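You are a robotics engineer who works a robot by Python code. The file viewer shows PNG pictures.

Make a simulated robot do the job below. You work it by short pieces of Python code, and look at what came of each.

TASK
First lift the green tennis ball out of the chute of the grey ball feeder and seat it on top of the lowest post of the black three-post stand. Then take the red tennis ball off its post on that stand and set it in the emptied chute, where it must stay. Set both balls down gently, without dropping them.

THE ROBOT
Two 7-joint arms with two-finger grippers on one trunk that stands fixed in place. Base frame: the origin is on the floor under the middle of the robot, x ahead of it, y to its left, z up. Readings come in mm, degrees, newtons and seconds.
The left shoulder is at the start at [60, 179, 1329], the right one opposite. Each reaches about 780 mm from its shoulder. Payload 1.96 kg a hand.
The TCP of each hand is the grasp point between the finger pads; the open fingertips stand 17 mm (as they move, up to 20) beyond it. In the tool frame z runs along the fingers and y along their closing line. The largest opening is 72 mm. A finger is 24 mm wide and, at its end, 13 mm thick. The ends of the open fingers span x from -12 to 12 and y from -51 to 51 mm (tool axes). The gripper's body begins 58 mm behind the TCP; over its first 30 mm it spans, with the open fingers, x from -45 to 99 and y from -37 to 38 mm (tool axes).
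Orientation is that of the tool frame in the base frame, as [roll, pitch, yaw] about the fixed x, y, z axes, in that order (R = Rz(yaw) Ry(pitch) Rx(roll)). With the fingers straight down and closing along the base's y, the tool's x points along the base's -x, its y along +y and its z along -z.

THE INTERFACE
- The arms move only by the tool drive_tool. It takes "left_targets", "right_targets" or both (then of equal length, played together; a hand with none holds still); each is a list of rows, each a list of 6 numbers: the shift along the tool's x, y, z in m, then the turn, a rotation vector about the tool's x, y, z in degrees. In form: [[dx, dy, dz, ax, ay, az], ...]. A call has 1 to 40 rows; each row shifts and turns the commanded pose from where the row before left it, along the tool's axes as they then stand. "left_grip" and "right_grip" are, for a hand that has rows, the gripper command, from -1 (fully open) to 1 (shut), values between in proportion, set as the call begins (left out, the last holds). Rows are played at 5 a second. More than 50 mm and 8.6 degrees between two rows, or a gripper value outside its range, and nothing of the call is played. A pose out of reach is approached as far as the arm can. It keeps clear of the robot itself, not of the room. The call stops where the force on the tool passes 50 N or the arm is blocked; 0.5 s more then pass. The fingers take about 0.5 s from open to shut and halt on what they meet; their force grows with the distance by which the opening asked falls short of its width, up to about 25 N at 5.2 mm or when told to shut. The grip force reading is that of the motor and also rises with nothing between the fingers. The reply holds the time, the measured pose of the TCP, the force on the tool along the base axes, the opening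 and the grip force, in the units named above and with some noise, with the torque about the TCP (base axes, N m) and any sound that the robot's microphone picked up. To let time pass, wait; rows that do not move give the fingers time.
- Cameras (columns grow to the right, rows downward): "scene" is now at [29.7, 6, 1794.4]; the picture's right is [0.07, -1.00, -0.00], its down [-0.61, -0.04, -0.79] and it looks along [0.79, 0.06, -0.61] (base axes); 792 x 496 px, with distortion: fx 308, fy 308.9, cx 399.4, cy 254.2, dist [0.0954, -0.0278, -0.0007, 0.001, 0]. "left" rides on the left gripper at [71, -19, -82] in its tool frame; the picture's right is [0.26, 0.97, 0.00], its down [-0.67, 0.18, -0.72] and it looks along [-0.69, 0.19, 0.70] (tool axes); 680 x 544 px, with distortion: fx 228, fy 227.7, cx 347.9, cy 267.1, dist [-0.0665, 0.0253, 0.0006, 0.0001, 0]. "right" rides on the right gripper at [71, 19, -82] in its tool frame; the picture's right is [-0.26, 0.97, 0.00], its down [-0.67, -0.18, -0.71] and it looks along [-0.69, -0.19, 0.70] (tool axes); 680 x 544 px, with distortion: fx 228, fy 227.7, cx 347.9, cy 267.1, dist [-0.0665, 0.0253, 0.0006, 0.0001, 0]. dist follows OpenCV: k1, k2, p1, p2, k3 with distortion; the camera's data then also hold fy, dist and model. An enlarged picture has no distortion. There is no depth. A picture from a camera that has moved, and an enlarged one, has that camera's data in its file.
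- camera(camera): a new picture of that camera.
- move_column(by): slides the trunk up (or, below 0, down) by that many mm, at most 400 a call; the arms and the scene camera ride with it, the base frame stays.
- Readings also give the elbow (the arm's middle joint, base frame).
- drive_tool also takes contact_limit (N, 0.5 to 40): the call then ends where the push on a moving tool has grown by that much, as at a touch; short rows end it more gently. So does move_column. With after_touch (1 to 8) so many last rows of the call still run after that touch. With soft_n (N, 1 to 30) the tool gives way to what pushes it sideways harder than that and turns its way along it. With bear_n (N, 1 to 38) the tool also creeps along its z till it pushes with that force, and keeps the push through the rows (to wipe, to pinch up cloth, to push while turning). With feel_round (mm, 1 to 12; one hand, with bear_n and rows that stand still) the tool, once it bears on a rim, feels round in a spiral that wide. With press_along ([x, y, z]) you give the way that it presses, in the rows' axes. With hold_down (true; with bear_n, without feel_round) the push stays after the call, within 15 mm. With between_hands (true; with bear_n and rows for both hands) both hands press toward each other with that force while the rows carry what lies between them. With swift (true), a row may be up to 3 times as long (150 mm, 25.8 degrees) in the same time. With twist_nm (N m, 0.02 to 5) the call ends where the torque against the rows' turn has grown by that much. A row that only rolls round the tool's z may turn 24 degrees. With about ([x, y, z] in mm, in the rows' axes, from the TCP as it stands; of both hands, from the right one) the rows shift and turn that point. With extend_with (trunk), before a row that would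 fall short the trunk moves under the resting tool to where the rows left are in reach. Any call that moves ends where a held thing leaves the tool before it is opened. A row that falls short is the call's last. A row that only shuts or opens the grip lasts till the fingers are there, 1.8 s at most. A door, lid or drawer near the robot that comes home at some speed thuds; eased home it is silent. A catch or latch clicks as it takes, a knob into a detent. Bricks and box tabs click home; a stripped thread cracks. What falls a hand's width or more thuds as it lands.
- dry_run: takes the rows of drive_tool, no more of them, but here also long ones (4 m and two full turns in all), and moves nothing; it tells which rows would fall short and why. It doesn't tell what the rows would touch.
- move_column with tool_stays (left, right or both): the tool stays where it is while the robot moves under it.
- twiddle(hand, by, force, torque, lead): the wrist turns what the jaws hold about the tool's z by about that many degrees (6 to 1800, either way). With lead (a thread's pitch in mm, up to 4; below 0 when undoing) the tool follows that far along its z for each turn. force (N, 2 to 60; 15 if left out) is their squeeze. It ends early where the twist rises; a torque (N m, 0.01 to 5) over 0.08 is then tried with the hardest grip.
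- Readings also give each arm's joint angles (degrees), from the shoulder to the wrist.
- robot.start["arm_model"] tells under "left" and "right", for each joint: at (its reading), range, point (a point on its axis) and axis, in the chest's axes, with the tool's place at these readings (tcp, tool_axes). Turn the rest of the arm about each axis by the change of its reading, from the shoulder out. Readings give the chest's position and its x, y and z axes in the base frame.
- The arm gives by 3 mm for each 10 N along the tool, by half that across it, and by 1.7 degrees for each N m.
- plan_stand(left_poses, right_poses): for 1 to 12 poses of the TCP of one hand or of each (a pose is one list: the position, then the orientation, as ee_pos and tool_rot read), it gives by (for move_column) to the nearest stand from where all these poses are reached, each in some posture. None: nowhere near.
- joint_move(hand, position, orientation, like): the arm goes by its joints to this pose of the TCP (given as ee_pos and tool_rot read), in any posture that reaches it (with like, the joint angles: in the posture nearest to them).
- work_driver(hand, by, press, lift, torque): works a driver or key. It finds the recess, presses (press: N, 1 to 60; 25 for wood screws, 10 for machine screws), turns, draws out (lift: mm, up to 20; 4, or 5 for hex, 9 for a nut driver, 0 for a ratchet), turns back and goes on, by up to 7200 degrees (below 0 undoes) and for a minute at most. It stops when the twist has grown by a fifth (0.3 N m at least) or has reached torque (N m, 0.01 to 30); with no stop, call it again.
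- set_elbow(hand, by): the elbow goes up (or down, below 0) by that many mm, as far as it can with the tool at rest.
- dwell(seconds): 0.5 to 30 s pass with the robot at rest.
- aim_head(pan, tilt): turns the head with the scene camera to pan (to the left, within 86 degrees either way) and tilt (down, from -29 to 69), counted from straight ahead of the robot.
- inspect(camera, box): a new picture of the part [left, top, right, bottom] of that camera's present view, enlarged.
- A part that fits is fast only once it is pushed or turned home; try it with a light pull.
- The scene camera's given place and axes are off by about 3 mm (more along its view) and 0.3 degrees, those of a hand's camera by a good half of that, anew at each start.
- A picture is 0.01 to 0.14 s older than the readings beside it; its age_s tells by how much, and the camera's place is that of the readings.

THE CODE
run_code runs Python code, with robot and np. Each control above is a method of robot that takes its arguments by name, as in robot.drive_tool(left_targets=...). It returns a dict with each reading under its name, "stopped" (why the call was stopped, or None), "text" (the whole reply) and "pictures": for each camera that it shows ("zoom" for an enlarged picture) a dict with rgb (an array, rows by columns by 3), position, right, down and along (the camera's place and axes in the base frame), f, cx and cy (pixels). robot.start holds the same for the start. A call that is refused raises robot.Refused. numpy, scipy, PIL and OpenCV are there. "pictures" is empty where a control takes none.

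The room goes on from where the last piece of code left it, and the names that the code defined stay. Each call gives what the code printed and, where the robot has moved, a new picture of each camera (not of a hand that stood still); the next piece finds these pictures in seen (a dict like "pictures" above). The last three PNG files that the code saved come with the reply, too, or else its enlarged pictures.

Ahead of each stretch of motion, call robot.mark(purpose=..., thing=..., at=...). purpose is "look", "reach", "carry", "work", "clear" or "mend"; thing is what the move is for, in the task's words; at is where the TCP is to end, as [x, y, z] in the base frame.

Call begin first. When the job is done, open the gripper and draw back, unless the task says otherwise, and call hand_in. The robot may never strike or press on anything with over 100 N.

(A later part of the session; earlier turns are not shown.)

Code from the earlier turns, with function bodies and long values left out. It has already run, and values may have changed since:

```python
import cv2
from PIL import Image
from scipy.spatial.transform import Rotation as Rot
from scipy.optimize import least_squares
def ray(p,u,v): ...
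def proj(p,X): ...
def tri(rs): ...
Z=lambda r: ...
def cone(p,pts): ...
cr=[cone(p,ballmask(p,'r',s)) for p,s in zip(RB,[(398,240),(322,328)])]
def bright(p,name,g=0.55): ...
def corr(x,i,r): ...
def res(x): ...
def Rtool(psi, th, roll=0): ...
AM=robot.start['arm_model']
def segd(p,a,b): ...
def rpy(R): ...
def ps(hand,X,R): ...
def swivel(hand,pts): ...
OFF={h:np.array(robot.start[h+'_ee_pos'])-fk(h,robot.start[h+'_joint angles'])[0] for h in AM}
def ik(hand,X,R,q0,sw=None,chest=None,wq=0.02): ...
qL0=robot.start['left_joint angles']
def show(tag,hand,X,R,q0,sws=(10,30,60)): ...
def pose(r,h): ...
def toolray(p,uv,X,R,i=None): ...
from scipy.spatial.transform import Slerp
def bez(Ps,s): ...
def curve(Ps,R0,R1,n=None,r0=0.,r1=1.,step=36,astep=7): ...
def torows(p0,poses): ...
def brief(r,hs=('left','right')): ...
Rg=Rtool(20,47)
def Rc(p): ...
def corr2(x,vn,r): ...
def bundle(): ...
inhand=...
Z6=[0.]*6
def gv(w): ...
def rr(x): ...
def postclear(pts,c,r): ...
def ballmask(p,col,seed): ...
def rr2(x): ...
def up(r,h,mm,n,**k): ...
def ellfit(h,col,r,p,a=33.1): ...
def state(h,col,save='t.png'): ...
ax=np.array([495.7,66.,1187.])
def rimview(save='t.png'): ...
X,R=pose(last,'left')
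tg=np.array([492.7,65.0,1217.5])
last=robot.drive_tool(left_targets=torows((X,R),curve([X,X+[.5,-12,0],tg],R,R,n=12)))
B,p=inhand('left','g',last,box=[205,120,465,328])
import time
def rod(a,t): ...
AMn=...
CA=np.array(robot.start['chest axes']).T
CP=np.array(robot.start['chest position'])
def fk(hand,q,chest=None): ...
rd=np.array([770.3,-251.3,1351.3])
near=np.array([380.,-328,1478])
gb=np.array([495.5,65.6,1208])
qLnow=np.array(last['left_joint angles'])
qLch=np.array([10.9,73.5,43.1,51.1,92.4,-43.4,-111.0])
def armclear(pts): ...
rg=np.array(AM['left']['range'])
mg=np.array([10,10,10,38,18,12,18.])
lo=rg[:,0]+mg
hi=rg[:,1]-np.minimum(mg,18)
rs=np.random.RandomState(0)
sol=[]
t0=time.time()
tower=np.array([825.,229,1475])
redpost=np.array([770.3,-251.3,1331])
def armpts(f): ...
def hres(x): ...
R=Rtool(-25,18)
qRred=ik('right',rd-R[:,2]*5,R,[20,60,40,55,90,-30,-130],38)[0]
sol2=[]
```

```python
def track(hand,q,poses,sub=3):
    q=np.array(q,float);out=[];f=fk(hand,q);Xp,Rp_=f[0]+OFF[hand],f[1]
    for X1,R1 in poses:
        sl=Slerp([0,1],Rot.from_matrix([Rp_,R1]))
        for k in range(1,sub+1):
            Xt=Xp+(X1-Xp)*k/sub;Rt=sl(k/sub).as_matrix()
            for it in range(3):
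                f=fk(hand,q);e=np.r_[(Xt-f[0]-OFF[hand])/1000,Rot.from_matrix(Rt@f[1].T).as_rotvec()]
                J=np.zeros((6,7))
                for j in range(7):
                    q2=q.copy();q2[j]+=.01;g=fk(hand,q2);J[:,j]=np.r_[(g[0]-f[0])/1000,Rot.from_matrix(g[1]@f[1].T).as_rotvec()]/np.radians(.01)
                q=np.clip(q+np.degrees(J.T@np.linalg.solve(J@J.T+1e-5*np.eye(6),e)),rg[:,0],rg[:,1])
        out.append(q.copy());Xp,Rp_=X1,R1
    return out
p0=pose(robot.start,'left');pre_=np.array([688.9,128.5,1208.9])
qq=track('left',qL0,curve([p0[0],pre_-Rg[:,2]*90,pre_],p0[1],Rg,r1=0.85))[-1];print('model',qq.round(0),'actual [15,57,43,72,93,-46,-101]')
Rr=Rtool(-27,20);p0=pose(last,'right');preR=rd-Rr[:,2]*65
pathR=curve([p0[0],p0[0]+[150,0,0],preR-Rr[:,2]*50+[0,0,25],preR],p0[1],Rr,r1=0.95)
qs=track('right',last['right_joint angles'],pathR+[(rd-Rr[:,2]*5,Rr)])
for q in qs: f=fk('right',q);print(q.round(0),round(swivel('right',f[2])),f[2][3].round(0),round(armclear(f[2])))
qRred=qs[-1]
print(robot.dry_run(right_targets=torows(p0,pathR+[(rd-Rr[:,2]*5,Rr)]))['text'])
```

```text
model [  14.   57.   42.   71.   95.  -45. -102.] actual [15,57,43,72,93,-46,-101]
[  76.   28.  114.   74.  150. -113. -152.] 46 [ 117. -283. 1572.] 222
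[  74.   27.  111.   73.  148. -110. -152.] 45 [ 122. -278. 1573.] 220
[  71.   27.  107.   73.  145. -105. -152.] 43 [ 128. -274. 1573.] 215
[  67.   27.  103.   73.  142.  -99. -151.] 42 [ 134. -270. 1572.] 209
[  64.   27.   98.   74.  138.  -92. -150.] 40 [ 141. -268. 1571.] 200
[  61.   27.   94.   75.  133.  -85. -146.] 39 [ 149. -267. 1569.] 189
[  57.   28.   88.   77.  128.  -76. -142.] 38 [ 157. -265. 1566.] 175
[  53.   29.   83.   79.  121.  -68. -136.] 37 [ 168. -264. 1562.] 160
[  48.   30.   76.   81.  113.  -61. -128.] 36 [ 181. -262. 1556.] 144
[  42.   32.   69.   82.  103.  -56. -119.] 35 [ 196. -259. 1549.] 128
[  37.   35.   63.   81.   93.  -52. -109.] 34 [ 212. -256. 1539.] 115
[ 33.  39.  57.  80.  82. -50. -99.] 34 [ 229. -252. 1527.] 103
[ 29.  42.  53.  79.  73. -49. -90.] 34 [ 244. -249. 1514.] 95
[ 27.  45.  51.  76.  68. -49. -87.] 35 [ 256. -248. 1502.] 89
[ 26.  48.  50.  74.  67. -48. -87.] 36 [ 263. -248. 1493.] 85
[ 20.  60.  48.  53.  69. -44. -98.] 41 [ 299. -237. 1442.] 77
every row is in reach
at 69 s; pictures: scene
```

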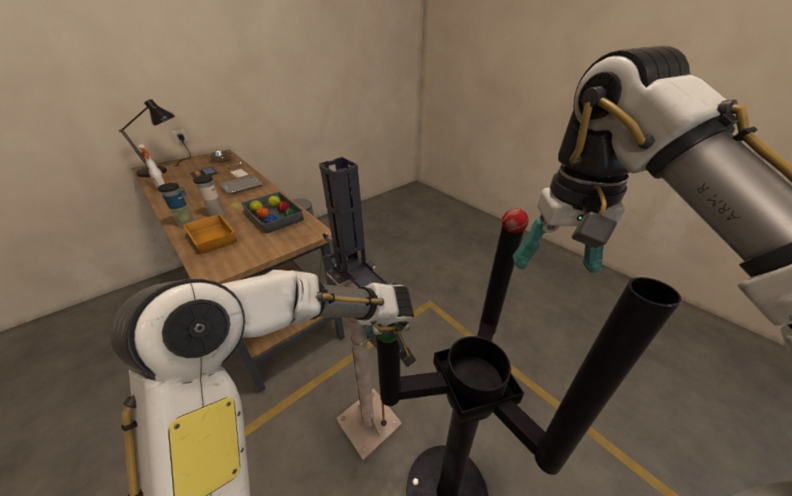

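```python
from scipy.spatial import cKDTree
def grid(a,b,c,s=3.): return np.array(np.meshgrid(*[np.linspace(l,h,max(2,int((h-l)/s)+1)) for l,h in (a,b,c)])).reshape(3,-1).T
def gripper(w,hand):
    al=np.arctan((w/2-24.8+5.45)/51);out=[]
    f=np.r_[grid((-12,12),(-5.3,9),(0,72)),grid((-13,13),(-11,18),(-11,12))]
    y=24.8+f[:,1]*np.cos(al)+f[:,2]*np.sin(al);z=-51-f[:,1]*np.sin(al)+f[:,2]*np.cos(al)
    s=-1 if hand=='left' else 1
    return np.r_[np.c_[f[:,0],y,z],np.c_[f[:,0],-y,z],grid((-45,45),(-38,38),(-90,-58),6),grid((45,99),(s*19-24,s*19+24),(-112,-58),6)]
def gap(PL,wl,PR,wr):
    return cKDTree(PL[0]+gripper(wl,'left')@PL[1].T).query(PR[0]+gripper(wr,'right')@PR[1].T)[0].min()
Rr=Rtool(-29,21);p0=pose(last,'right');preR=rd-Rr[:,2]*65
pathR=curve([p0[0],p0[0]+[150,0,0],preR-Rr[:,2]*50+[0,0,25],preR],p0[1],Rr,r1=0.95,n=16)
qRred=track('right',last['right_joint angles'],pathR+[(rd-Rr[:,2]*5,Rr)])[-1]
lo2=lo.copy();lo2[3]=52
def hres(x):
    a,b=x[:7],x[7:];fl=fk('left',a);fr=fk('right',b)
    Hl=fl[0]+fl[1][:,2]*9;Hr=fr[0]+fr[1][:,2]*5;pl,pr=armpts(fl),armpts(fr)
    ang=np.degrees(np.arccos(np.clip(fl[1][:,2]@fr[1][:,2],-1,1)))
    return np.r_[(Hl-Hr),max(0,148-ang)*5,fl[1][:,1]@fr[1][:,1]*200,(swivel('left',fl[2])-34)*2,(swivel('right',fr[2])-38)*2,max(0,120-armclear(fr[2])),
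        max(0,160-np.linalg.norm(pr-gb,axis=1).min()),max(0,100-postclear(pr,redpost,30)),max(0,110-postclear(np.r_[pl,pr],tower,52)),max(0,1330-Hl[2]),
        .1*(a-qLnow),.1*(a-qLch),.1*(b-qRred),.03*(Hl-[640,0,1380])]
s=least_squares(hres,np.clip(sol2[0],np.r_[lo2,lo2]+.1,np.r_[hi,hi]-.1),bounds=(np.r_[lo2,lo2],np.r_[hi,hi]),max_nfev=300);xH=s.x
fl=fk('left',xH[:7]);fr=fk('right',xH[7:]);RHl,RHr=[Rot.from_matrix(f[1]).as_matrix() for f in (fl,fr)];H=fr[0]+OFF['right']+RHr[:,2]*5
print(xH.round(0),H.round(0),'zL',RHl[:,2].round(2),'zR',RHr[:,2].round(2),'wR',fr[2][5].round(0),(RHl.T@RHr).round(2))
for wl,wr in [(72,45),(45,45),(45,72)]: print(wl,wr,[round(gap((H-RHl[:,2]*k,RHl),wl,(H-RHr[:,2]*5,RHr),wr),1) for k in (8,20,40)])
# right carry path: lift, then joint-space blend
def carryR(p0,q0,n=22):
    out=[]
    for t in np.linspace(0,1,n+1)[1:]:
        e=0.35*t+0.65*(3*t*t-2*t**3);b=np.clip((e-.04)/.96,0,1);b=b*b/(b+.06)*1.06
        f=fk('right',q0+(xH[7:]-q0)*b);f0=fk('right',q0)
        dR=Rot.from_matrix(p0[1]@f0[1].T).as_rotvec()*(1-b)
        lift=62*(1-np.exp(-e/.1))*(1-b)
        out.append((f[0]+OFF['right']*b+(p0[0]-f0[0])*(1-b)+[0,0,lift],(Rot.from_rotvec(dR)*Rot.from_matrix(f[1])).as_matrix()))
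    return out
pg=(rd-Rr[:,2]*5,Rr);pc=carryR(pg,qRred)
for (X_,R_),q in zip(pc,track('right',qRred,pc)):
    f=fk('right',q);print(X_.round(0),q.round(0),round(swivel('right',f[2])),'near',round(armclear(f[2])),'green',round(np.linalg.norm(armpts(f)-gb,axis=1).min()),'redpost',round(postclear(X_+gripper(45,'right')@R_.T,redpost,30)))
rw=np.array(torows(pg,pc));print(np.linalg.norm(rw[:,:3],axis=1).max(),np.linalg.norm(rw[:,3:],axis=1).max())
print(robot.dry_run(right_targets=torows(p0,pathR+[pg]+pc))['text'])
```

```text
[  17.   36.   57.   62.  146.  -64. -105.    4.   76.   39.   52.  -61.
 -103.  -92.] [ 606.   14. 1428.] zL [ 0.48 -0.21 -0.85] zR [0.04 0.37 0.93] wR [ 594.  -55. 1249.] [[ 0.11 -0.87 -0.48]
 [-0.98 -0.   -0.22]
 [ 0.19  0.5  -0.85]]
72 45 [np.float64(15.1), np.float64(18.7), np.float64(24.9)]
45 45 [np.float64(6.9), np.float64(7.6), np.float64(8.8)]
45 72 [np.float64(19.2), np.float64(20.4), np.float64(20.8)]
[ 766. -249. 1364.] [  18.   61.   49.   49.   72.  -46. -102.] 42 near 83 green 334 redpost 14
[ 766. -249. 1376.] [  18.   60.   49.   47.   73.  -47. -104.] 42 near 85 green 341 redpost 27
[ 766. -251. 1388.] [  17.   60.   49.   46.   73.  -48. -106.] 42 near 88 green 344 redpost 37
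[ 766. -255. 1398.] [  16.   60.   47.   45.   71.  -49. -107.] 40 near 92 green 342 redpost 46
[ 765. -258. 1406.] [  14.   59.   44.   45.   67.  -50. -107.] 38 near 96 green 338 redpost 47
[ 764. -260. 1415.] [  13.   59.   41.   45.   62.  -51. -105.] 35 near 101 green 330 redpost 40
[ 763. -259. 1423.] [  11.   59.   37.   46.   56.  -53. -103.] 32 near 106 green 321 redpost 33
[ 762. -255. 1433.] [   9.   59.   34.   47.   50.  -55. -100.] 29 near 111 green 309 redpost 26
[ 759. -247. 1443.] [  7.  59.  30.  48.  43. -58. -97.] 25 near 117 green 297 redpost 19
[ 755. -233. 1453.] [  5.  59.  26.  49.  36. -62. -94.] 22 near 124 green 283 redpost 15
[ 749. -216. 1463.] [  3.  60.  22.  50.  29. -66. -91.] 19 near 131 green 269 redpost 17
[ 742. -194. 1471.] [  1.  61.  19.  50.  22. -71. -88.] 16 near 137 green 255 redpost 25
[ 732. -169. 1476.] [ -1.  61.  15.  51.  16. -76. -86.] 14 near 144 green 241 redpost 36
[ 719. -142. 1478.] [ -3.  62.  12.  51.  11. -81. -84.] 11 near 151 green 228 redpost 49
[ 705. -114. 1477.] [ -5.  64.   9.  52.   5. -86. -82.] 8 near 158 green 215 redpost 63
[ 690.  -87. 1473.] [ -7.  65.   7.  52.   1. -92. -81.] 6 near 165 green 202 redpost 78
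[ 673.  -63. 1466.] [ -9.  66.   4.  52.  -4. -97. -80.] 4 near 172 green 191 redpost 93
[ 656.  -41. 1457.] [ -11.   67.    2.   52.   -8. -101.  -79.] 2 near 178 green 181 redpost 107
[ 641.  -22. 1448.] [ -12.   68.   -0.   52.  -11. -105.  -79.] 0 near 183 green 172 redpost 122
[ 626.   -7. 1438.] [ -13.   69.   -2.   52.  -14. -109.  -78.] -2 near 188 green 164 redpost 135
[ 614.    5. 1430.] [ -14.   70.   -3.   52.  -16. -112.  -78.] -3 near 192 green 158 redpost 146
[ 605.   12. 1423.] [ -15.   70.   -4.   52.  -18. -114.  -78.] -4 near 194 green 154 redpost 154
0.03135530813946226 8.916159896331212
every row is in reach
at 69 s; pictures: scene
```

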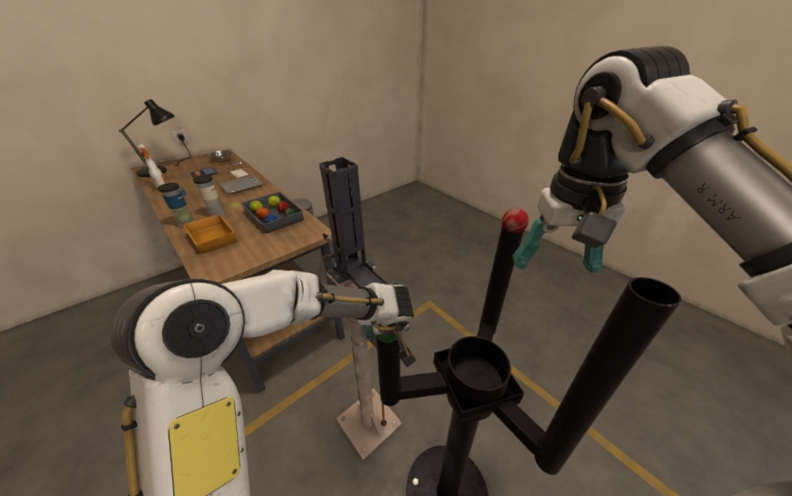

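```python
def hres(x):
    a,b=x[:7],x[7:];fl=fk('left',a);fr=fk('right',b)
    Hl=fl[0]+fl[1][:,2]*9;Hr=fr[0]+fr[1][:,2]*5;pl,pr=armpts(fl),armpts(fr)
    ang=np.degrees(np.arccos(np.clip(fl[1][:,2]@fr[1][:,2],-1,1)))
    return np.r_[(Hl-Hr),max(0,145-ang)*5,fl[1][:,1]@fr[1][:,1]*200,(swivel('left',fl[2])-34)*2,(swivel('right',fr[2])-3)*2,max(0,120-armclear(fr[2])),
        max(0,160-np.linalg.norm(pr-gb,axis=1).min()),max(0,100-postclear(pr,redpost,30)),max(0,110-postclear(np.r_[pl,pr],tower,52)),max(0,1330-Hl[2]),
        .1*(a-qLnow),.1*(a-qLch),.1*(b-qRred),.03*(Hl-[640,0,1380])]
s=least_squares(hres,np.clip(xH,np.r_[lo2,lo2]+.1,np.r_[hi,hi]-.1),bounds=(np.r_[lo2,lo2],np.r_[hi,hi]),max_nfev=300);xH=s.x
fl=fk('left',xH[:7]);fr=fk('right',xH[7:]);RHl,RHr=[Rot.from_matrix(f[1]).as_matrix() for f in (fl,fr)];H=fr[0]+OFF['right']+RHr[:,2]*5
print(xH.round(0),H.round(0),'zL',RHl[:,2].round(2),'zR',RHr[:,2].round(2),'wR',fr[2][5].round(0),(RHl.T@RHr).round(2))
for wl,wr in [(72,45),(45,45),(45,72)]: print(wl,wr,[round(gap((H-RHl[:,2]*k,RHl),wl,(H-RHr[:,2]*5,RHr),wr),1) for k in (8,20,40)])
def carryR(p0): 
    tg=H-RHr[:,2]*5
    return curve([p0[0],p0[0]+[-5,0,75],p0[0]+[-30,50,115],tg+[40,-70,0],tg],p0[1],RHr,r0=0.1,r1=1,astep=8.2)
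pc=carryR(pg)
for (X_,R_),q in zip(pc,track('right',qRred,pc)):
    f=fk('right',q);print(X_.round(0),q.round(0),round(swivel('right',f[2])),'near',round(armclear(f[2])),'green',round(np.linalg.norm(armpts(f)-gb,axis=1).min()),'redpost',round(postclear(X_+gripper(45,'right')@R_.T,redpost,30)))
print(robot.dry_run(right_targets=torows(p0,pathR[1::2]+[pg]+pc))['text'])
pl=pose(last,'left');preL=H-RHl[:,2]*95
pathL=curve([pl[0],pl[0]-pl[1][:,2]*70-pl[1][:,1]*6,pl[0]-pl[1][:,2]*110+[0,0,50],preL],pl[1],RHl,r0=0.2,n=16)
for (X_,R_),q in zip(pathL+[(H-RHl[:,2]*8,RHl)],track('left',last['left_joint angles'],pathL+[(H-RHl[:,2]*8,RHl)])):
    print(X_.round(0),q.round(0),fk('left',q)[2][5].round(0),(R_.T@(gb-X_)).round(0))
print(robot.dry_run(left_targets=torows(pl,pathL),right_targets=torows(p0,pathR))['text'])
a=pathR[1::2]+[pg]+pc+[pc[-1]];b=pathL[1::2]+[pathL[-1]]*(len(pc)+1)+[(H-RHl[:,2]*8,RHl)]
print(len(a),robot.dry_run(left_targets=torows(pl,b),right_targets=torows(p0,a))['text'])
print([round(gap(pathL[-1],72,p_,45)) for p_ in pc[-6:]])
```

```text
[  21.   31.   58.   52.  146.  -77. -110.  -18.   62.    4.   52.  -25.
 -103.  -81.] [ 589.   81. 1508.] zL [ 0.51 -0.11 -0.85] zR [0.02 0.39 0.92] wR [ 582.    7. 1331.] [[ 0.09 -0.83 -0.55]
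 [-0.99 -0.   -0.17]
 [ 0.14  0.56 -0.82]]
72 45 [np.float64(14.8), np.float64(18.5), np.float64(24.7)]
45 45 [np.float64(7.1), np.float64(7.8), np.float64(9.1)]
45 72 [np.float64(17.0), np.float64(18.0), np.float64(18.5)]
[ 766. -249. 1361.] [  18.   60.   48.   50.   72.  -46. -101.] 41 near 82 green 333 redpost 11
[ 764. -248. 1372.] [  18.   60.   49.   49.   73.  -47. -103.] 42 near 84 green 338 redpost 22
[ 762. -244. 1385.] [  18.   59.   50.   49.   74.  -48. -104.] 42 near 86 green 344 redpost 35
[ 758. -238. 1399.] [  18.   57.   49.   50.   73.  -48. -103.] 41 near 90 green 343 redpost 50
[ 752. -228. 1413.] [ 18.  54.  47.  56.  66. -49. -95.] 37 near 96 green 334 redpost 65
[ 745. -215. 1426.] [ 17.  51.  44.  61.  58. -51. -86.] 34 near 105 green 317 redpost 80
[ 737. -199. 1437.] [ 15.  49.  42.  66.  49. -55. -79.] 31 near 114 green 296 redpost 85
[ 727. -181. 1447.] [ 13.  48.  40.  69.  42. -60. -74.] 29 near 123 green 274 redpost 91
[ 717. -161. 1456.] [ 11.  47.  37.  72.  34. -65. -70.] 27 near 132 green 251 redpost 98
[ 706. -141. 1463.] [  8.  48.  35.  74.  28. -71. -67.] 25 near 140 green 229 redpost 106
[ 695. -120. 1470.] [  5.  48.  32.  75.  22. -77. -66.] 24 near 148 green 209 redpost 114
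[ 684.  -98. 1476.] [  2.  50.  30.  74.  16. -83. -66.] 22 near 155 green 191 redpost 124
[ 673.  -77. 1482.] [ -1.  51.  27.  73.  11. -88. -67.] 20 near 162 green 175 redpost 135
[ 662.  -56. 1486.] [ -4.  53.  24.  72.   6. -92. -68.] 19 near 169 green 164 redpost 148
[ 651.  -35. 1490.] [ -6.  54.  21.  69.   1. -95. -69.] 17 near 176 green 156 redpost 163
[ 640.  -15. 1494.] [ -9.  56.  18.  67.  -4. -98. -71.] 14 near 183 green 151 redpost 175
[ 631.    3. 1497.] [ -11.   57.   15.   64.   -8. -100.  -73.] 12 near 190 green 149 redpost 184
[ 621.   21. 1499.] [ -13.   58.   12.   62.  -12. -101.  -75.] 10 near 196 green 149 redpost 193
[ 613.   37. 1501.] [ -14.   59.    9.   59.  -15. -102.  -76.] 8 near 201 green 151 redpost 203
[ 605.   51. 1502.] [ -16.   60.    7.   57.  -18. -103.  -77.] 6 near 206 green 153 redpost 213
[ 599.   62. 1503.] [ -17.   61.    5.   55.  -21. -103.  -79.] 4 near 210 green 156 redpost 223
[ 593.   72. 1503.] [ -18.   61.    4.   53.  -23. -103.  -79.] 3 near 213 green 158 redpost 232
[ 589.   79. 1504.] [ -18.   62.    2.   52.  -24. -103.  -80.] 2 near 215 green 160 redpost 238
every row is in reach
[ 488.   65. 1227.] [ 32.  31.  63. 115. 110. -47. -94.] [ 399.   43. 1393.] [ 2. -2. 21.]
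[ 481.   62. 1243.] [ 35.  29.  66. 116. 114. -48. -96.] [ 393.   40. 1408.] [ 4. -1. 37.]
[ 475.   60. 1263.] [ 38.  26.  71. 116. 118. -49. -99.] [ 386.   38. 1428.] [ 7. -0. 58.]
[ 470.   59. 1287.] [  43.   22.   76.  115.  123.  -51. -103.] [ 381.   36. 1453.] [14. -0. 82.]
[ 468.   59. 1314.] [  49.   20.   82.  113.  130.  -52. -106.] [ 379.   40. 1481.] [ 24.   2. 107.]
[ 468.   60. 1344.] [  57.   18.   89.  110.  135.  -55. -108.] [ 379.   45. 1511.] [ 38.   8. 133.]
[ 472.   62. 1375.] [  61.   18.   95.  106.  138.  -58. -109.] [ 382.   52. 1542.] [ 54.  16. 159.]
[ 478.   65. 1407.] [  63.   19.   97.  101.  141.  -62. -110.] [ 387.   60. 1573.] [ 71.  29. 184.]
[ 485.   69. 1438.] [  62.   20.   96.   94.  143.  -66. -110.] [ 394.   69. 1604.] [ 88.  45. 208.]
[ 494.   73. 1468.] [  59.   20.   93.   87.  144.  -70. -111.] [ 402.   77. 1633.] [104.  65. 229.]
[ 504.   77. 1496.] [  53.   22.   89.   80.  144.  -74. -110.] [ 410.   85. 1660.] [118.  86. 248.]
[ 513.   81. 1522.] [  47.   23.   85.   72.  144.  -78. -110.] [ 418.   93. 1685.] [129. 109. 265.]
[ 522.   84. 1544.] [  40.   26.   82.   63.  142.  -82. -109.] [ 425.  100. 1707.] [138. 132. 279.]
[ 530.   87. 1564.] [  33.   28.   78.   55.  140.  -87. -109.] [ 432.  106. 1725.] [144. 152. 290.]
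[ 536.   90. 1579.] [  26.   30.   76.   46.  137.  -90. -109.] [ 438.  110. 1740.] [148. 169. 299.]
[ 541.   92. 1589.] [  21.   32.   73.   39.  135.  -93. -110.] [ 441.  113. 1749.] [150. 181. 304.]
[ 585.   82. 1515.] [  25.   37.   72.   51.  134.  -81. -106.] [ 486.  104. 1675.] [150. 181. 217.]
every row is in reach
33 every row is in reach
[76, 64, 59, 56, 53, 53]
at 69 s; pictures: scene
```

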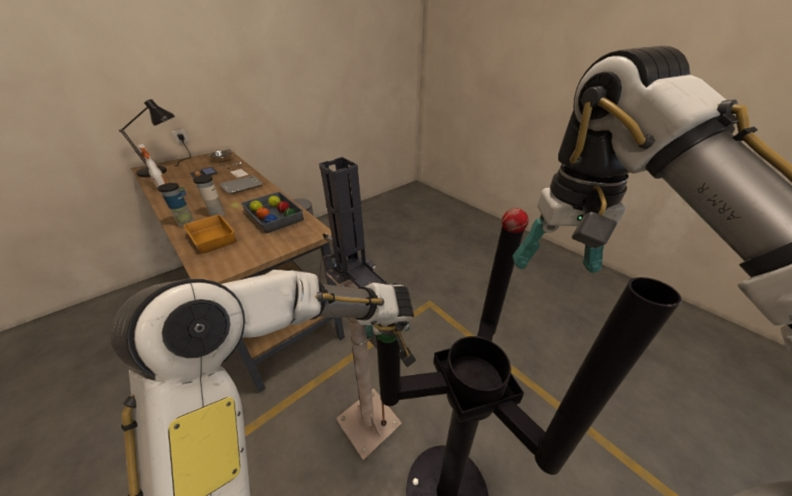

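```python
H=np.array([594.,45,1488])
pc=carryR(pg);qe=track('right',qRred,pc)[-1];print(qe.round(0),round(np.linalg.norm(armpts(fk('right',qe))-gb,axis=1).min()))
pl=pose(last,'left');p0=pose(last,'right');preL=H-RHl[:,2]*90
pathL=curve([pl[0],pl[0]-pl[1][:,2]*70-pl[1][:,1]*8,pl[0]-pl[1][:,2]*110+[0,0,50],preL],pl[1],RHl,r0=0.2,n=16)
pathL=[(pl[0]-pl[1][:,2]*3-pl[1][:,1]*1.5,pl[1])]+pathL
pathR=curve([p0[0],p0[0]+[150,0,0],preR-Rr[:,2]*50+[0,0,25],preR],p0[1],Rr,r1=0.95,n=17)
ql=track('left',last['left_joint angles'],pathL)[-1];print(ql.round(0))
rl,rr_=torows(pl,pathL),torows(p0,pathR)
d=robot.dry_run(left_targets=rl,right_targets=rr_);print(d['text'])
if d['text'].startswith('every') and qe[5]>-110 and ql[3]>33:
    robot.mark(purpose='reach',thing='red tennis ball',at=[float(a) for a in pg[0]])
    last=robot.drive_tool(left_targets=rl,right_targets=rr_,left_grip=-1,right_grip=-1);brief(last);print(preL,preR)
    R2=Z(robot.inspect(camera='right',box=[250,80,450,240]))
```

```text
[ -15.   62.    2.   56.  -25. -108.  -78.] 166
[  18.   33.   72.   45.  134.  -89. -104.]
every row is in reach
t 73.8 stopped: None chest [3.5, -0.9, 1327.8] {}
  left ee_pos=[549.8, 55.9, 1564.2] tool_rot=[-152.0, 15.4, -129.1] wrist_force=[0.4, -0.4, -0.5] opening=71.7 finger_force=0.0 joint angles=[19.5, 32.8, 73.8, 45.4, 133.5, -88.6, -103.6] elbow=[215.3, 194.0, 1552.7]
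  right ee_pos=[714.3, -221.8, 1375.5] tool_rot=[-179.9, 69.0, 151.4] wrist_force=[0.3, -0.3, -0.4] opening=71.9 finger_force=0.0 joint angles=[25.4, 47.9, 50.9, 72.5, 69.2, -50.9, -88.5] elbow=[265.1, -247.5, 1493.7]
[ 547.95915671   54.92305985 1564.69272216] [ 717.22569045 -221.88042982 1374.59391672]
at 74 s; pictures: scene, right, left, 176_zoom.png
```

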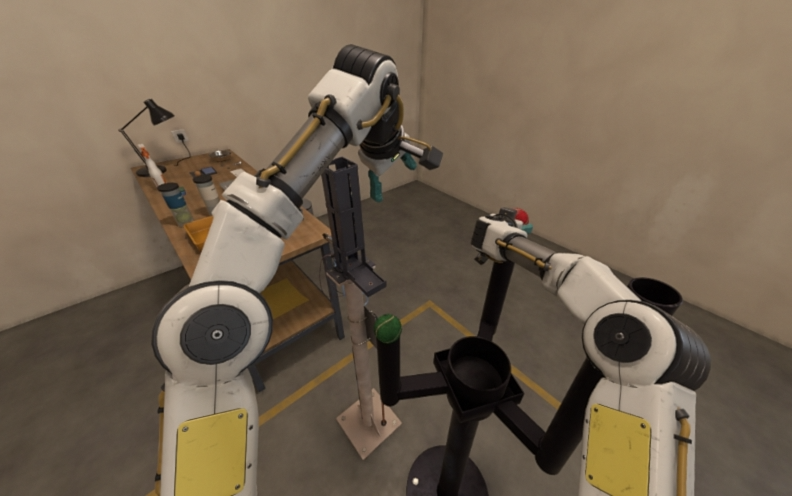

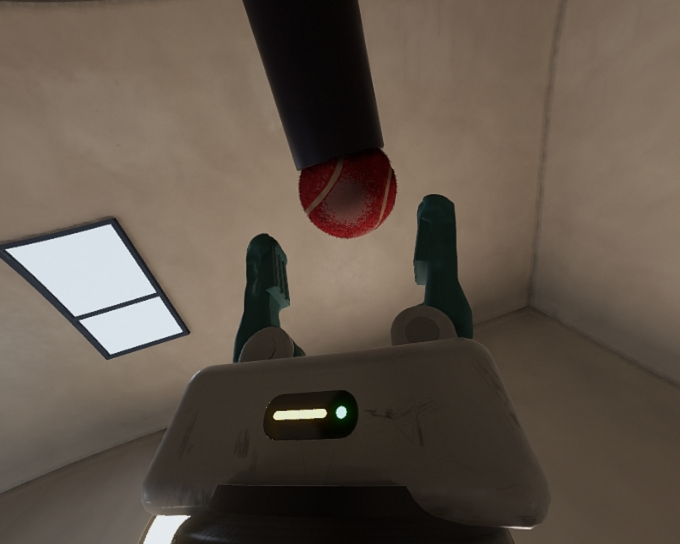

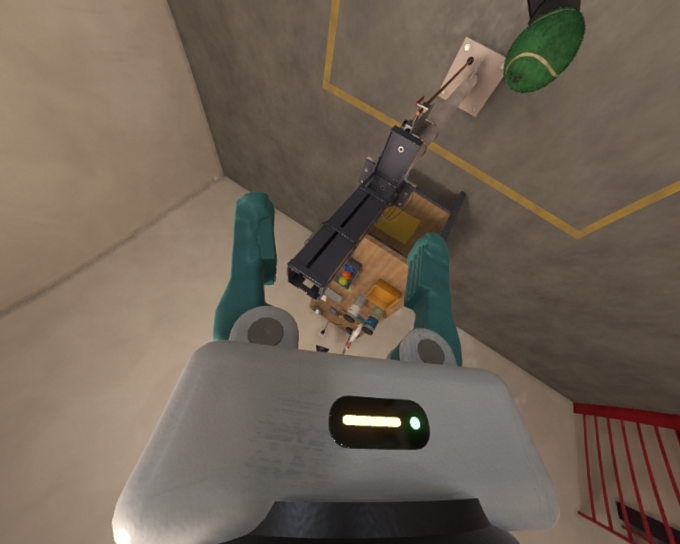

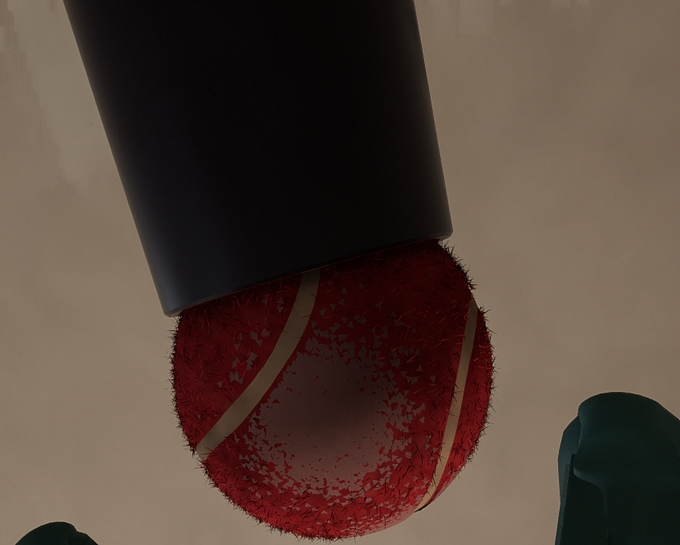

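```python
def redpts(p):
    im=cv2.GaussianBlur(p['rgb'].astype(float),(0,0),1.0);r,g,b=im[...,0],im[...,1],im[...,2]
    m=((r>g*1.9)&(r>18)).astype(np.uint8);m=cv2.morphologyEx(m,cv2.MORPH_OPEN,np.ones((3,3)))
    m=cv2.morphologyEx(m,cv2.MORPH_CLOSE,cv2.getStructuringElement(cv2.MORPH_ELLIPSE,(31,31)))
    cs,_=cv2.findContours(m,cv2.RETR_EXTERNAL,cv2.CHAIN_APPROX_NONE);return max(cs,key=cv2.contourArea)[:,0].astype(float)
def rcone(p,pts):
    D=np.array([ray(p,u,v)[1] for u,v in pts]);best=None;rs=np.random.RandomState(1)
    for i in range(500):
        a=np.linalg.lstsq(D[rs.choice(len(D),3,replace=False)],np.ones(3),rcond=None)[0];n=np.linalg.norm(a)
        if n<1:continue
        inl=abs(np.arccos(np.clip(D@a/n,-1,1))-np.arccos(1/n))*p['f']<2.5
        if best is None or inl.sum()>best.sum():best=inl
    return cone(p,pts[best])
def redin(h,r,box,save='t.png',D=66.2):
    p=Z(robot.inspect(camera=h,box=box));c=rcone(p,redpts(p));X,R=pose(r,h);B=c[0]+c[1]*D/2/np.sin(c[2])
    im=bright(p,save,.6).copy();a=np.cross(c[1],[0,0,1.]);a/=np.linalg.norm(a);b=np.cross(c[1],a)
    for t in np.linspace(0,6.28,90):
        u,v=proj(p,c[0]+100*(c[1]*np.cos(c[2])+np.sin(c[2])*(a*np.cos(t)+b*np.sin(t))))[0];cv2.circle(im,(int(round(u)),int(round(v))),1,(255,255,0),-1)
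    Image.fromarray(im).save(save);print('ball',B.round(1),'in tool',(R.T@(B-X)).round(1),'cam in tool',(R.T@(c[0]-X)).round(1));return B,c
B,c=redin('right',last,[250,105,450,265])
X,R=pose(last,'right');B2,e=tri([c[:2],cr[1][:2]]);print(B2,e,(R.T@(B2-X)).round(1),2*np.sin(c[2])*np.linalg.norm(B2-c[0]))
```

```text
ball [ 770.2 -253.2 1351.9] in tool [-0.9 -0.7 68.3] cam in tool [ 71.5  19.3 -80.2]
[ 769.14169965 -251.44558191 1352.23281484] [1.0, 1.0] [-0.6  0.3 66.5] 65.4782593194245
at 74 s; pictures: t.png
```

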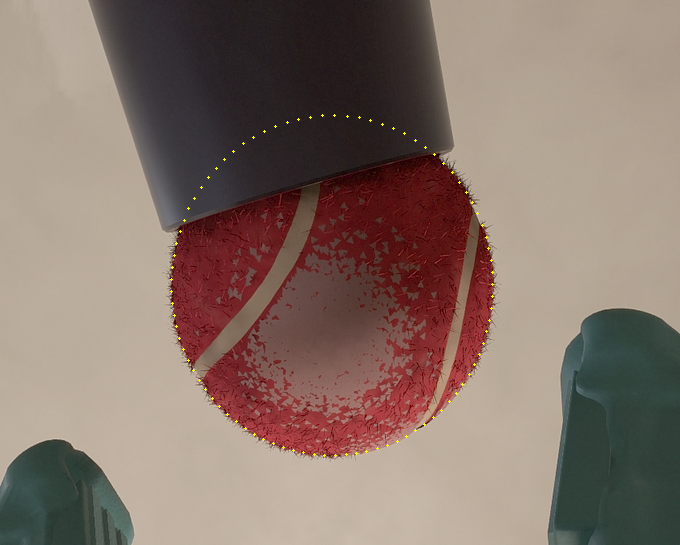

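```python
X,R=pose(last,'right');tg=X+R@[0.2,-0.3,61.5]
robot.mark(purpose='reach',thing='red tennis ball',at=[float(a) for a in tg])
last=robot.drive_tool(right_targets=torows((X,R),curve([X,tg],R,R,n=7)));brief(last);print(tg)
B,c=redin('right',last,[225,140,465,332])
```

```text
t 75.6 stopped: None chest [3.9, -1.0, 1327.8] {}
  left ee_pos=[550.0, 55.8, 1564.2] tool_rot=[-152.0, 15.4, -129.1] wrist_force=[-0.5, -0.4, -0.2] opening=71.7 finger_force=0.0 joint angles=[19.5, 32.7, 73.9, 45.4, 133.5, -88.6, -103.6] elbow=[216.6, 200.4, 1553.2]
  right ee_pos=[765.9, -248.8, 1352.4] tool_rot=[-179.9, 68.9, 151.5] wrist_force=[-0.5, 0.5, 0.6] opening=71.9 finger_force=0.0 joint angles=[19.1, 60.6, 48.3, 51.3, 70.1, -45.9, -98.9] elbow=[301.0, -233.8, 1440.3]
[ 764.45114165 -249.6072367  1353.27387623]
ball [ 769.2 -253.8 1352.2] in tool [-1.7 -2.8  5. ] cam in tool [ 71.2  18.2 -80.6]
at 76 s; pictures: scene, right, t.png
```

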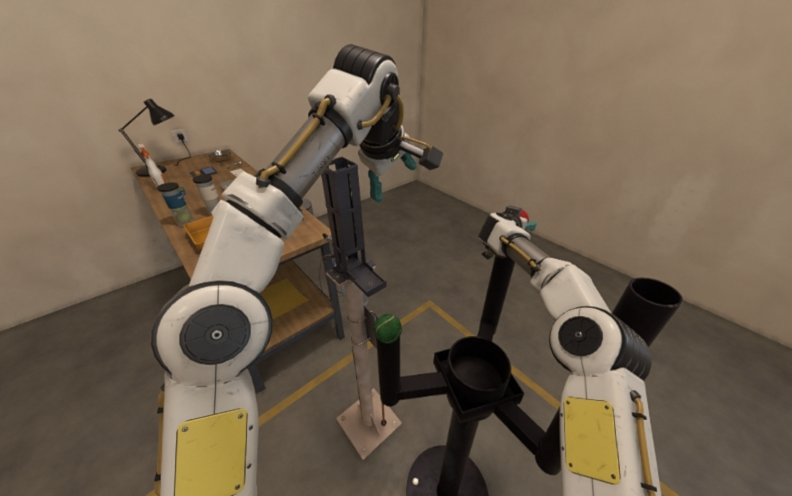

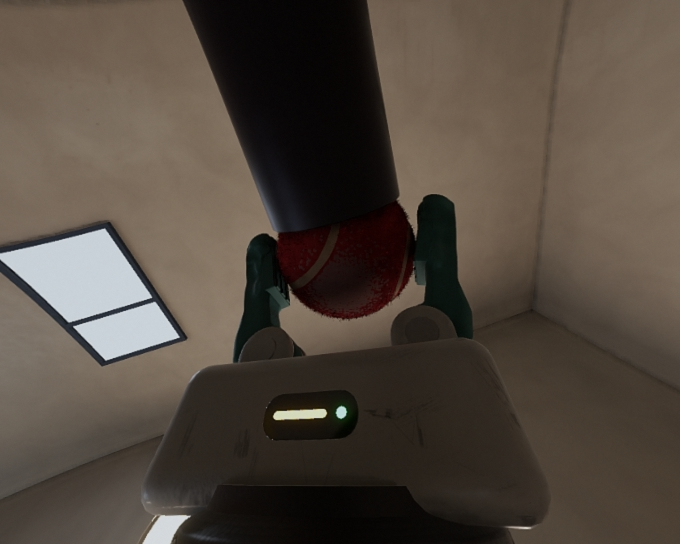

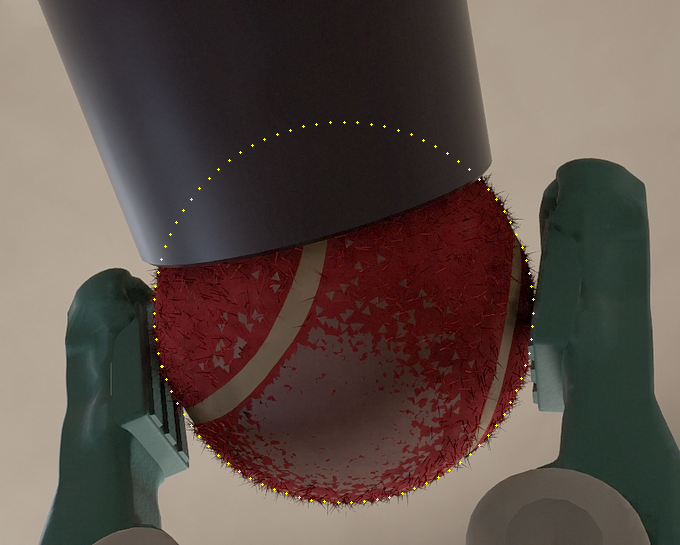

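```python
last=robot.drive_tool(right_targets=[Z6]*4,right_grip=1);brief(last,['right'])
_=bright(Z(robot.inspect(camera='right',box=[225,140,465,332])),'t0.png',.6)
if last['stopped'] is None and 40<last['right_opening']<67 and last['right_finger_force']>17:
    p0=pose(last,'right');pl=pose(last,'left');H=pl[0]+pl[1][:,2]*90
    pc=carryR(p0);rows=torows(p0,pc);d=robot.dry_run(right_targets=rows);print(len(rows),d['text'])
    if d['text'].startswith('every'):
        robot.mark(purpose='carry',thing='red tennis ball',at=[float(a) for a in pc[-1][0]])
        last=robot.drive_tool(right_targets=rows);print(last['text']);print(pc[-1][0])
```

```text
t 77.4 stopped: None chest [4.0, -1.1, 1327.8] {}
  right ee_pos=[766.5, -250.9, 1352.1] tool_rot=[179.9, 68.8, 151.2] wrist_force=[0.0, -0.9, 0.4] opening=46.7 finger_force=17.9 joint angles=[19.1, 60.7, 48.3, 51.2, 70.1, -45.8, -98.9] elbow=[301.0, -233.8, 1440.3]
23 every row is in reach
t: 83.3
left_ee_pos: [549.1, 57.7, 1564.6]
left_tool_rot: [-152.0, 15.4, -129.1]
left_wrist_force: [-0.4, -0.4, -0.4]
left_torque: [-0.03, 0.05, 0.0]
left_opening: 71.7
left_finger_force: 0.1
left_joint angles: [19.7, 32.7, 73.9, 45.7, 133.6, -88.4, -103.6]
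left_elbow: [216.6, 200.4, 1553.2]
right_ee_pos: [596.8, 46.4, 1482.9]
right_tool_rot: [-15.5, -17.7, -50.4]
right_wrist_force: [-0.6, 0.1, -0.1]
right_torque: [0.02, 0.01, 0.03]
right_opening: 42.7
right_finger_force: 21.3
right_joint angles: [-15.5, 62.2, 0.7, 55.0, -23.9, -108.0, -78.0]
right_elbow: [305.6, -106.9, 1426.8]
right joints allow a turn about the tool's z of: [260.0, -100.0]
trunk travel left (down, up): [-874.0, 116.0]
chest position: [3.7, 0.5, 1328.8]
chest axes: [[1.0, 0.0, -0.0026], [0.0, 1.0, -0.0003], [0.0026, 0.0003, 1.0]]
head pan, tilt: [4.1, 37.5]
[ 596.1045274    43.37256106 1482.98747362]
at 83 s; pictures: scene, right, t0.png
```

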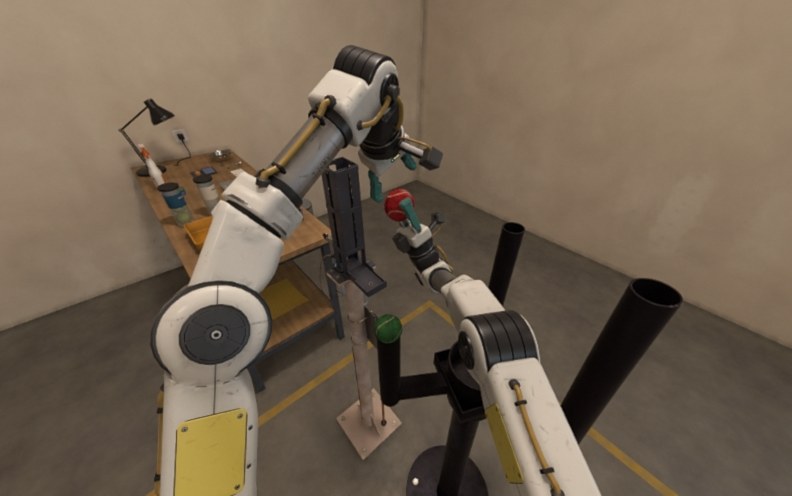

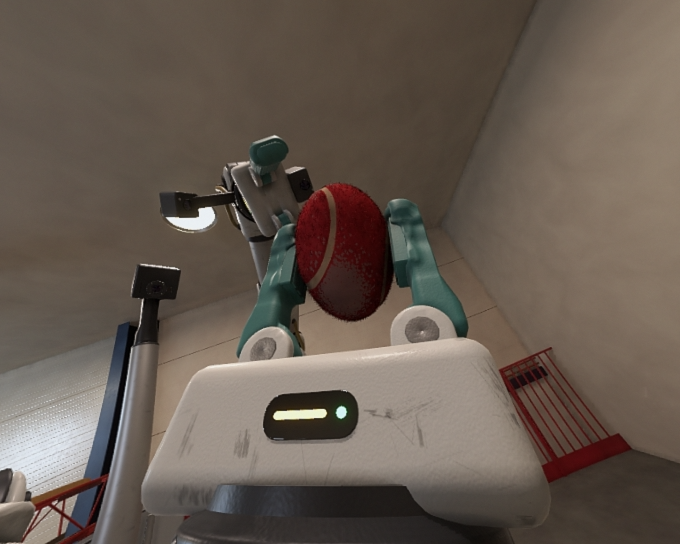

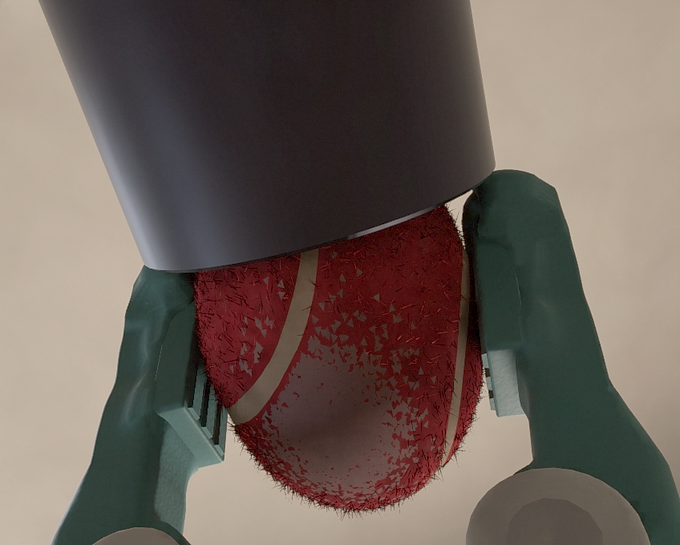

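```python
XL,RL=pose(last,'left');XR,RR=pose(last,'right')
pL=Z(robot.inspect(camera='left',box=[245,70,445,230]));pR=Z(robot.inspect(camera='right',box=[225,140,465,332]));pS=Z(robot.inspect(camera='scene',box=[340,150,470,250]))
def ellmulti(ps,R,X,a=33.1):
    dat=[(R.T@(p['position']-X),np.array([ray(p,u,v)[1] for u,v in redpts(p)[::4]])@R) for p in ps]
    def f(x):
        s=np.array([a,x[3],a]);o_=[]
        for o,D in dat:
            oo=(o-x[:3])/s;dd=D/s;dd/=np.linalg.norm(dd,axis=1)[:,None];o_.append((np.linalg.norm(np.cross(dd,oo),axis=1)-1)*a)
        return np.concatenate(o_)
    s=least_squares(f,[0,0,5,23],loss='cauchy',f_scale=.8);return s.x,X+R@s.x[:3]
for nm_,ps_ in [('L',[pL]),('R',[pR]),('LR',[pL,pR]),('LRS',[pL,pR,pS])]:
    e,B=ellmulti(ps_,RR,XR);print(nm_,e.round(1),B.round(1),'in left',(RL.T@(B-XL)).round(1))
print('proprio',RL.T@(XR+RR@[-1.5,0,4]-XL))
for i,p in enumerate((pL,pR,pS)):bright(p,f't{i}.png',.65)
```

```text
L [-2.5 -4.2  1.2 23. ] [ 592.    46.4 1484.3] in left [ 3.7  2.9 91.6]
R [-2.1 -3.4  2.3 22.6] [ 592.9   47.  1485.2] in left [ 2.5  2.3 91.3]
LR [-2.  -3.5  1.5 22.4] [ 592.8   46.6 1484.5] in left [ 3.   2.4 91.8]
LRS [-2.  -3.4  1.8 22.5] [ 592.9   46.7 1484.8] in left [ 2.8  2.4 91.6]
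proprio [-1.20867131  1.46462457 91.79729434]
at 83 s; pictures: t0.png, t1.png, t2.png
```

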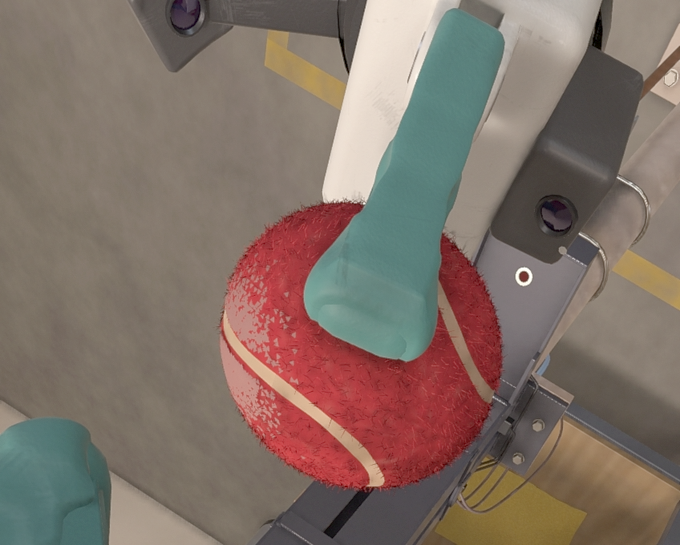

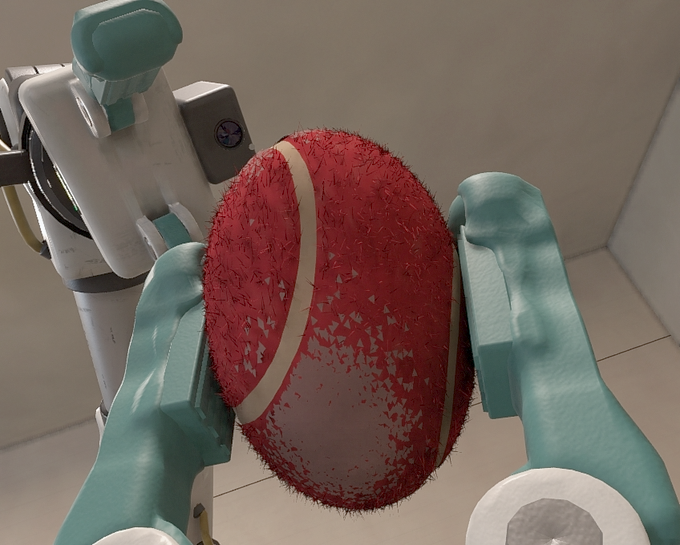

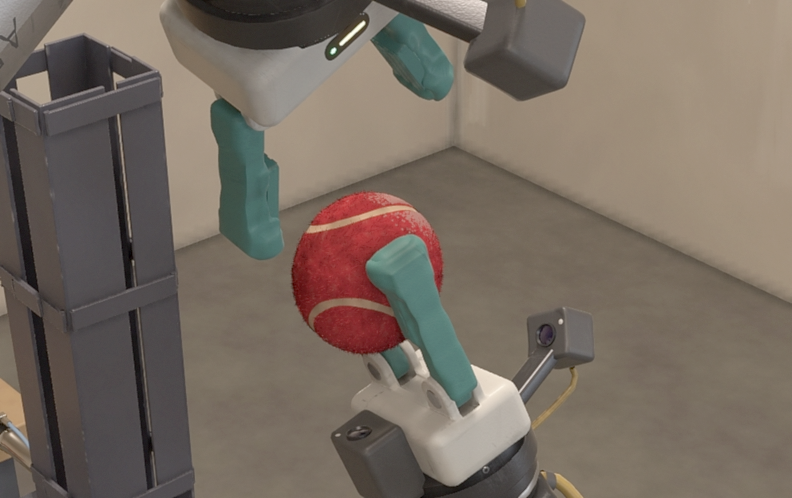

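```python
tg=XL+RL@[0.8,2.0,83.7]
rows=torows((XL,RL),curve([XL,tg-RL[:,2]*45,tg],RL,RL,n=8));d=robot.dry_run(left_targets=rows);print(d['text'])
if d['text'].startswith('every'):
    robot.mark(purpose='reach',thing='red tennis ball',at=[float(a) for a in tg])
    last=robot.drive_tool(left_targets=rows);brief(last);print(tg)
    def hview():
        global XL,RL,XR,RR
        XL,RL=pose(last,'left');XR,RR=pose(last,'right')
        pL=Z(robot.inspect(camera='left',box=[225,140,465,332]));pR=Z(robot.inspect(camera='right',box=[225,140,465,332]));pS=Z(robot.inspect(camera='scene',box=[340,150,470,250]))
        for i,p in enumerate((pL,pR,pS)):bright(p,f't{i}.png',.65)
        return pL,pR,pS
    pL,pR,pS=hview()
    for nm_,ps_ in [('L',[pL]),('R',[pR]),('LR',[pL,pR])]:
        e,B=ellmulti(ps_,RR,XR);print(nm_,e.round(1),B.round(1),'in left',(RL.T@(B-XL)).round(1))
    print('proprio',RL.T@(XR+RR@[-1.5,0,4]-XL))
```

```text
every row is in reach
t 86.0 stopped: None chest [4.0, 0.6, 1328.8] {}
  left ee_pos=[590.3, 48.0, 1490.2] tool_rot=[-152.0, 15.4, -129.1] wrist_force=[0.2, -0.2, 0.1] opening=71.7 finger_force=0.0 joint angles=[21.8, 38.0, 72.4, 55.6, 131.0, -77.0, -99.9] elbow=[232.8, 212.6, 1537.0]
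  right ee_pos=[596.1, 46.8, 1483.2] tool_rot=[-15.5, -17.7, -50.4] wrist_force=[0.6, 0.1, 0.3] opening=42.7 finger_force=21.9 joint angles=[-15.5, 62.2, 0.7, 54.9, -23.9, -107.9, -77.9] elbow=[305.6, -106.9, 1426.8]
[ 590.27219009   48.85655878 1492.23305789]
L [-1.3 -2.9  1.1 25.9] [ 593.    46.6 1484.5] in left [ 0.9 -0.   6.4]
R [-0.8 -2.2  1.4 22.6] [ 593.9   46.8 1484.8] in left [ 0.1 -0.6  6.6]
LR [-1.2 -2.4  1.3 22.7] [ 593.6   46.9 1484.6] in left [ 0.4 -0.2  6.5]
proprio [-3.12583328 -0.32858532  5.59509664]
at 86 s; pictures: scene, left, t0.png, t1.png, t2.png
```

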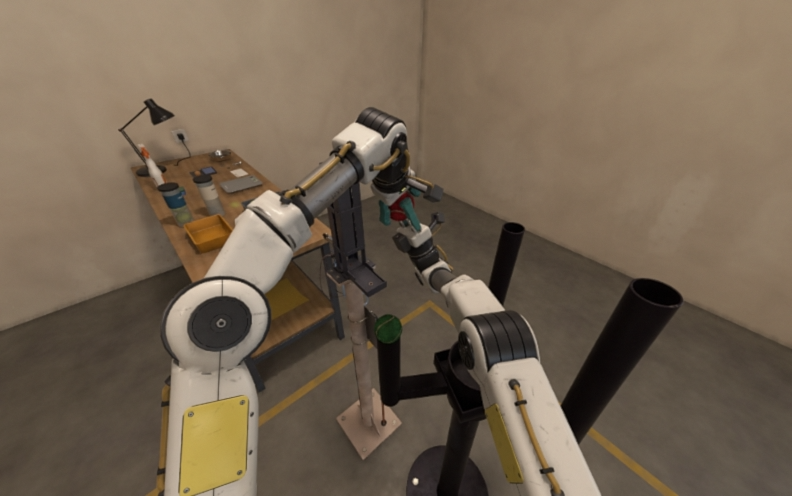

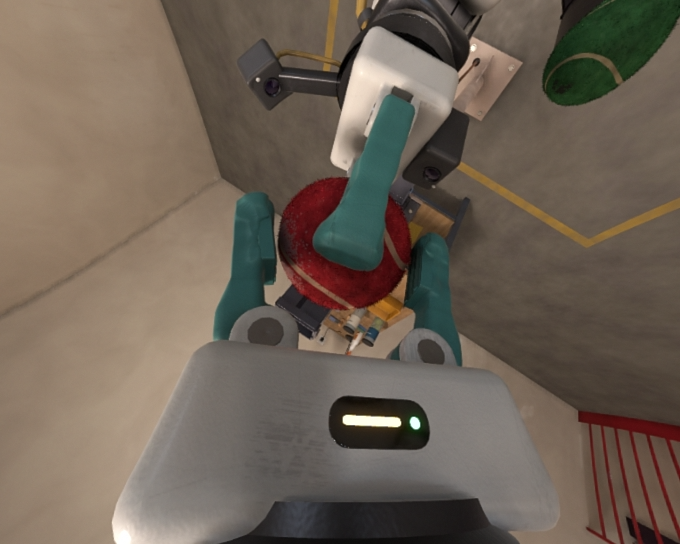

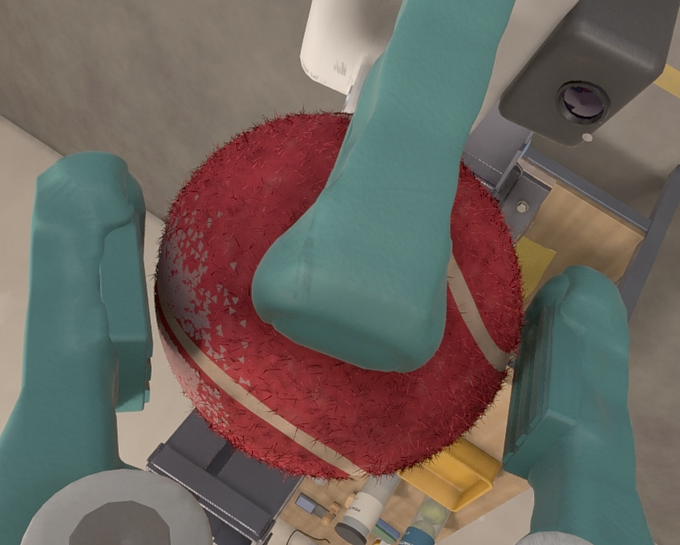

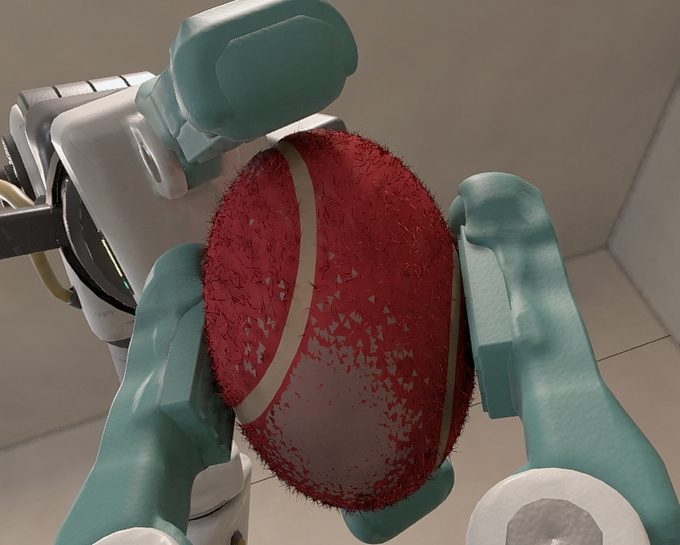

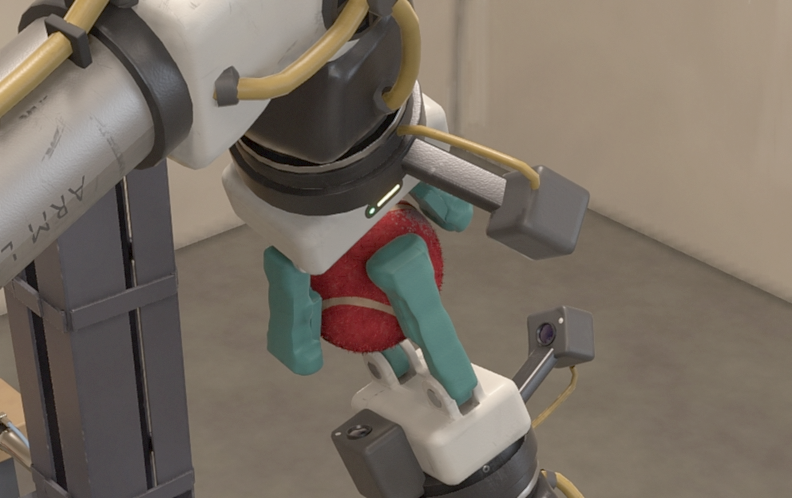

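```python
last=robot.drive_tool(left_targets=[Z6]*5,left_grip=1);brief(last);_=hview()
```

```text
t 87.6 stopped: None chest [3.9, 0.5, 1328.8] {}
  left ee_pos=[590.3, 48.0, 1490.6] tool_rot=[-152.2, 15.3, -129.2] wrist_force=[-0.6, 1.2, 0.8] opening=43.8 finger_force=24.4 joint angles=[21.5, 38.2, 72.3, 55.2, 131.0, -77.4, -100.1] elbow=[235.3, 214.0, 1534.7]
  right ee_pos=[596.1, 46.6, 1483.3] tool_rot=[-15.5, -17.6, -50.4] wrist_force=[1.0, -1.2, 0.1] opening=42.7 finger_force=21.6 joint angles=[-15.4, 62.2, 0.7, 54.9, -23.9, -107.9, -77.9] elbow=[305.6, -106.9, 1426.8]
at 88 s; pictures: scene, left, t0.png, t1.png, t2.png
```

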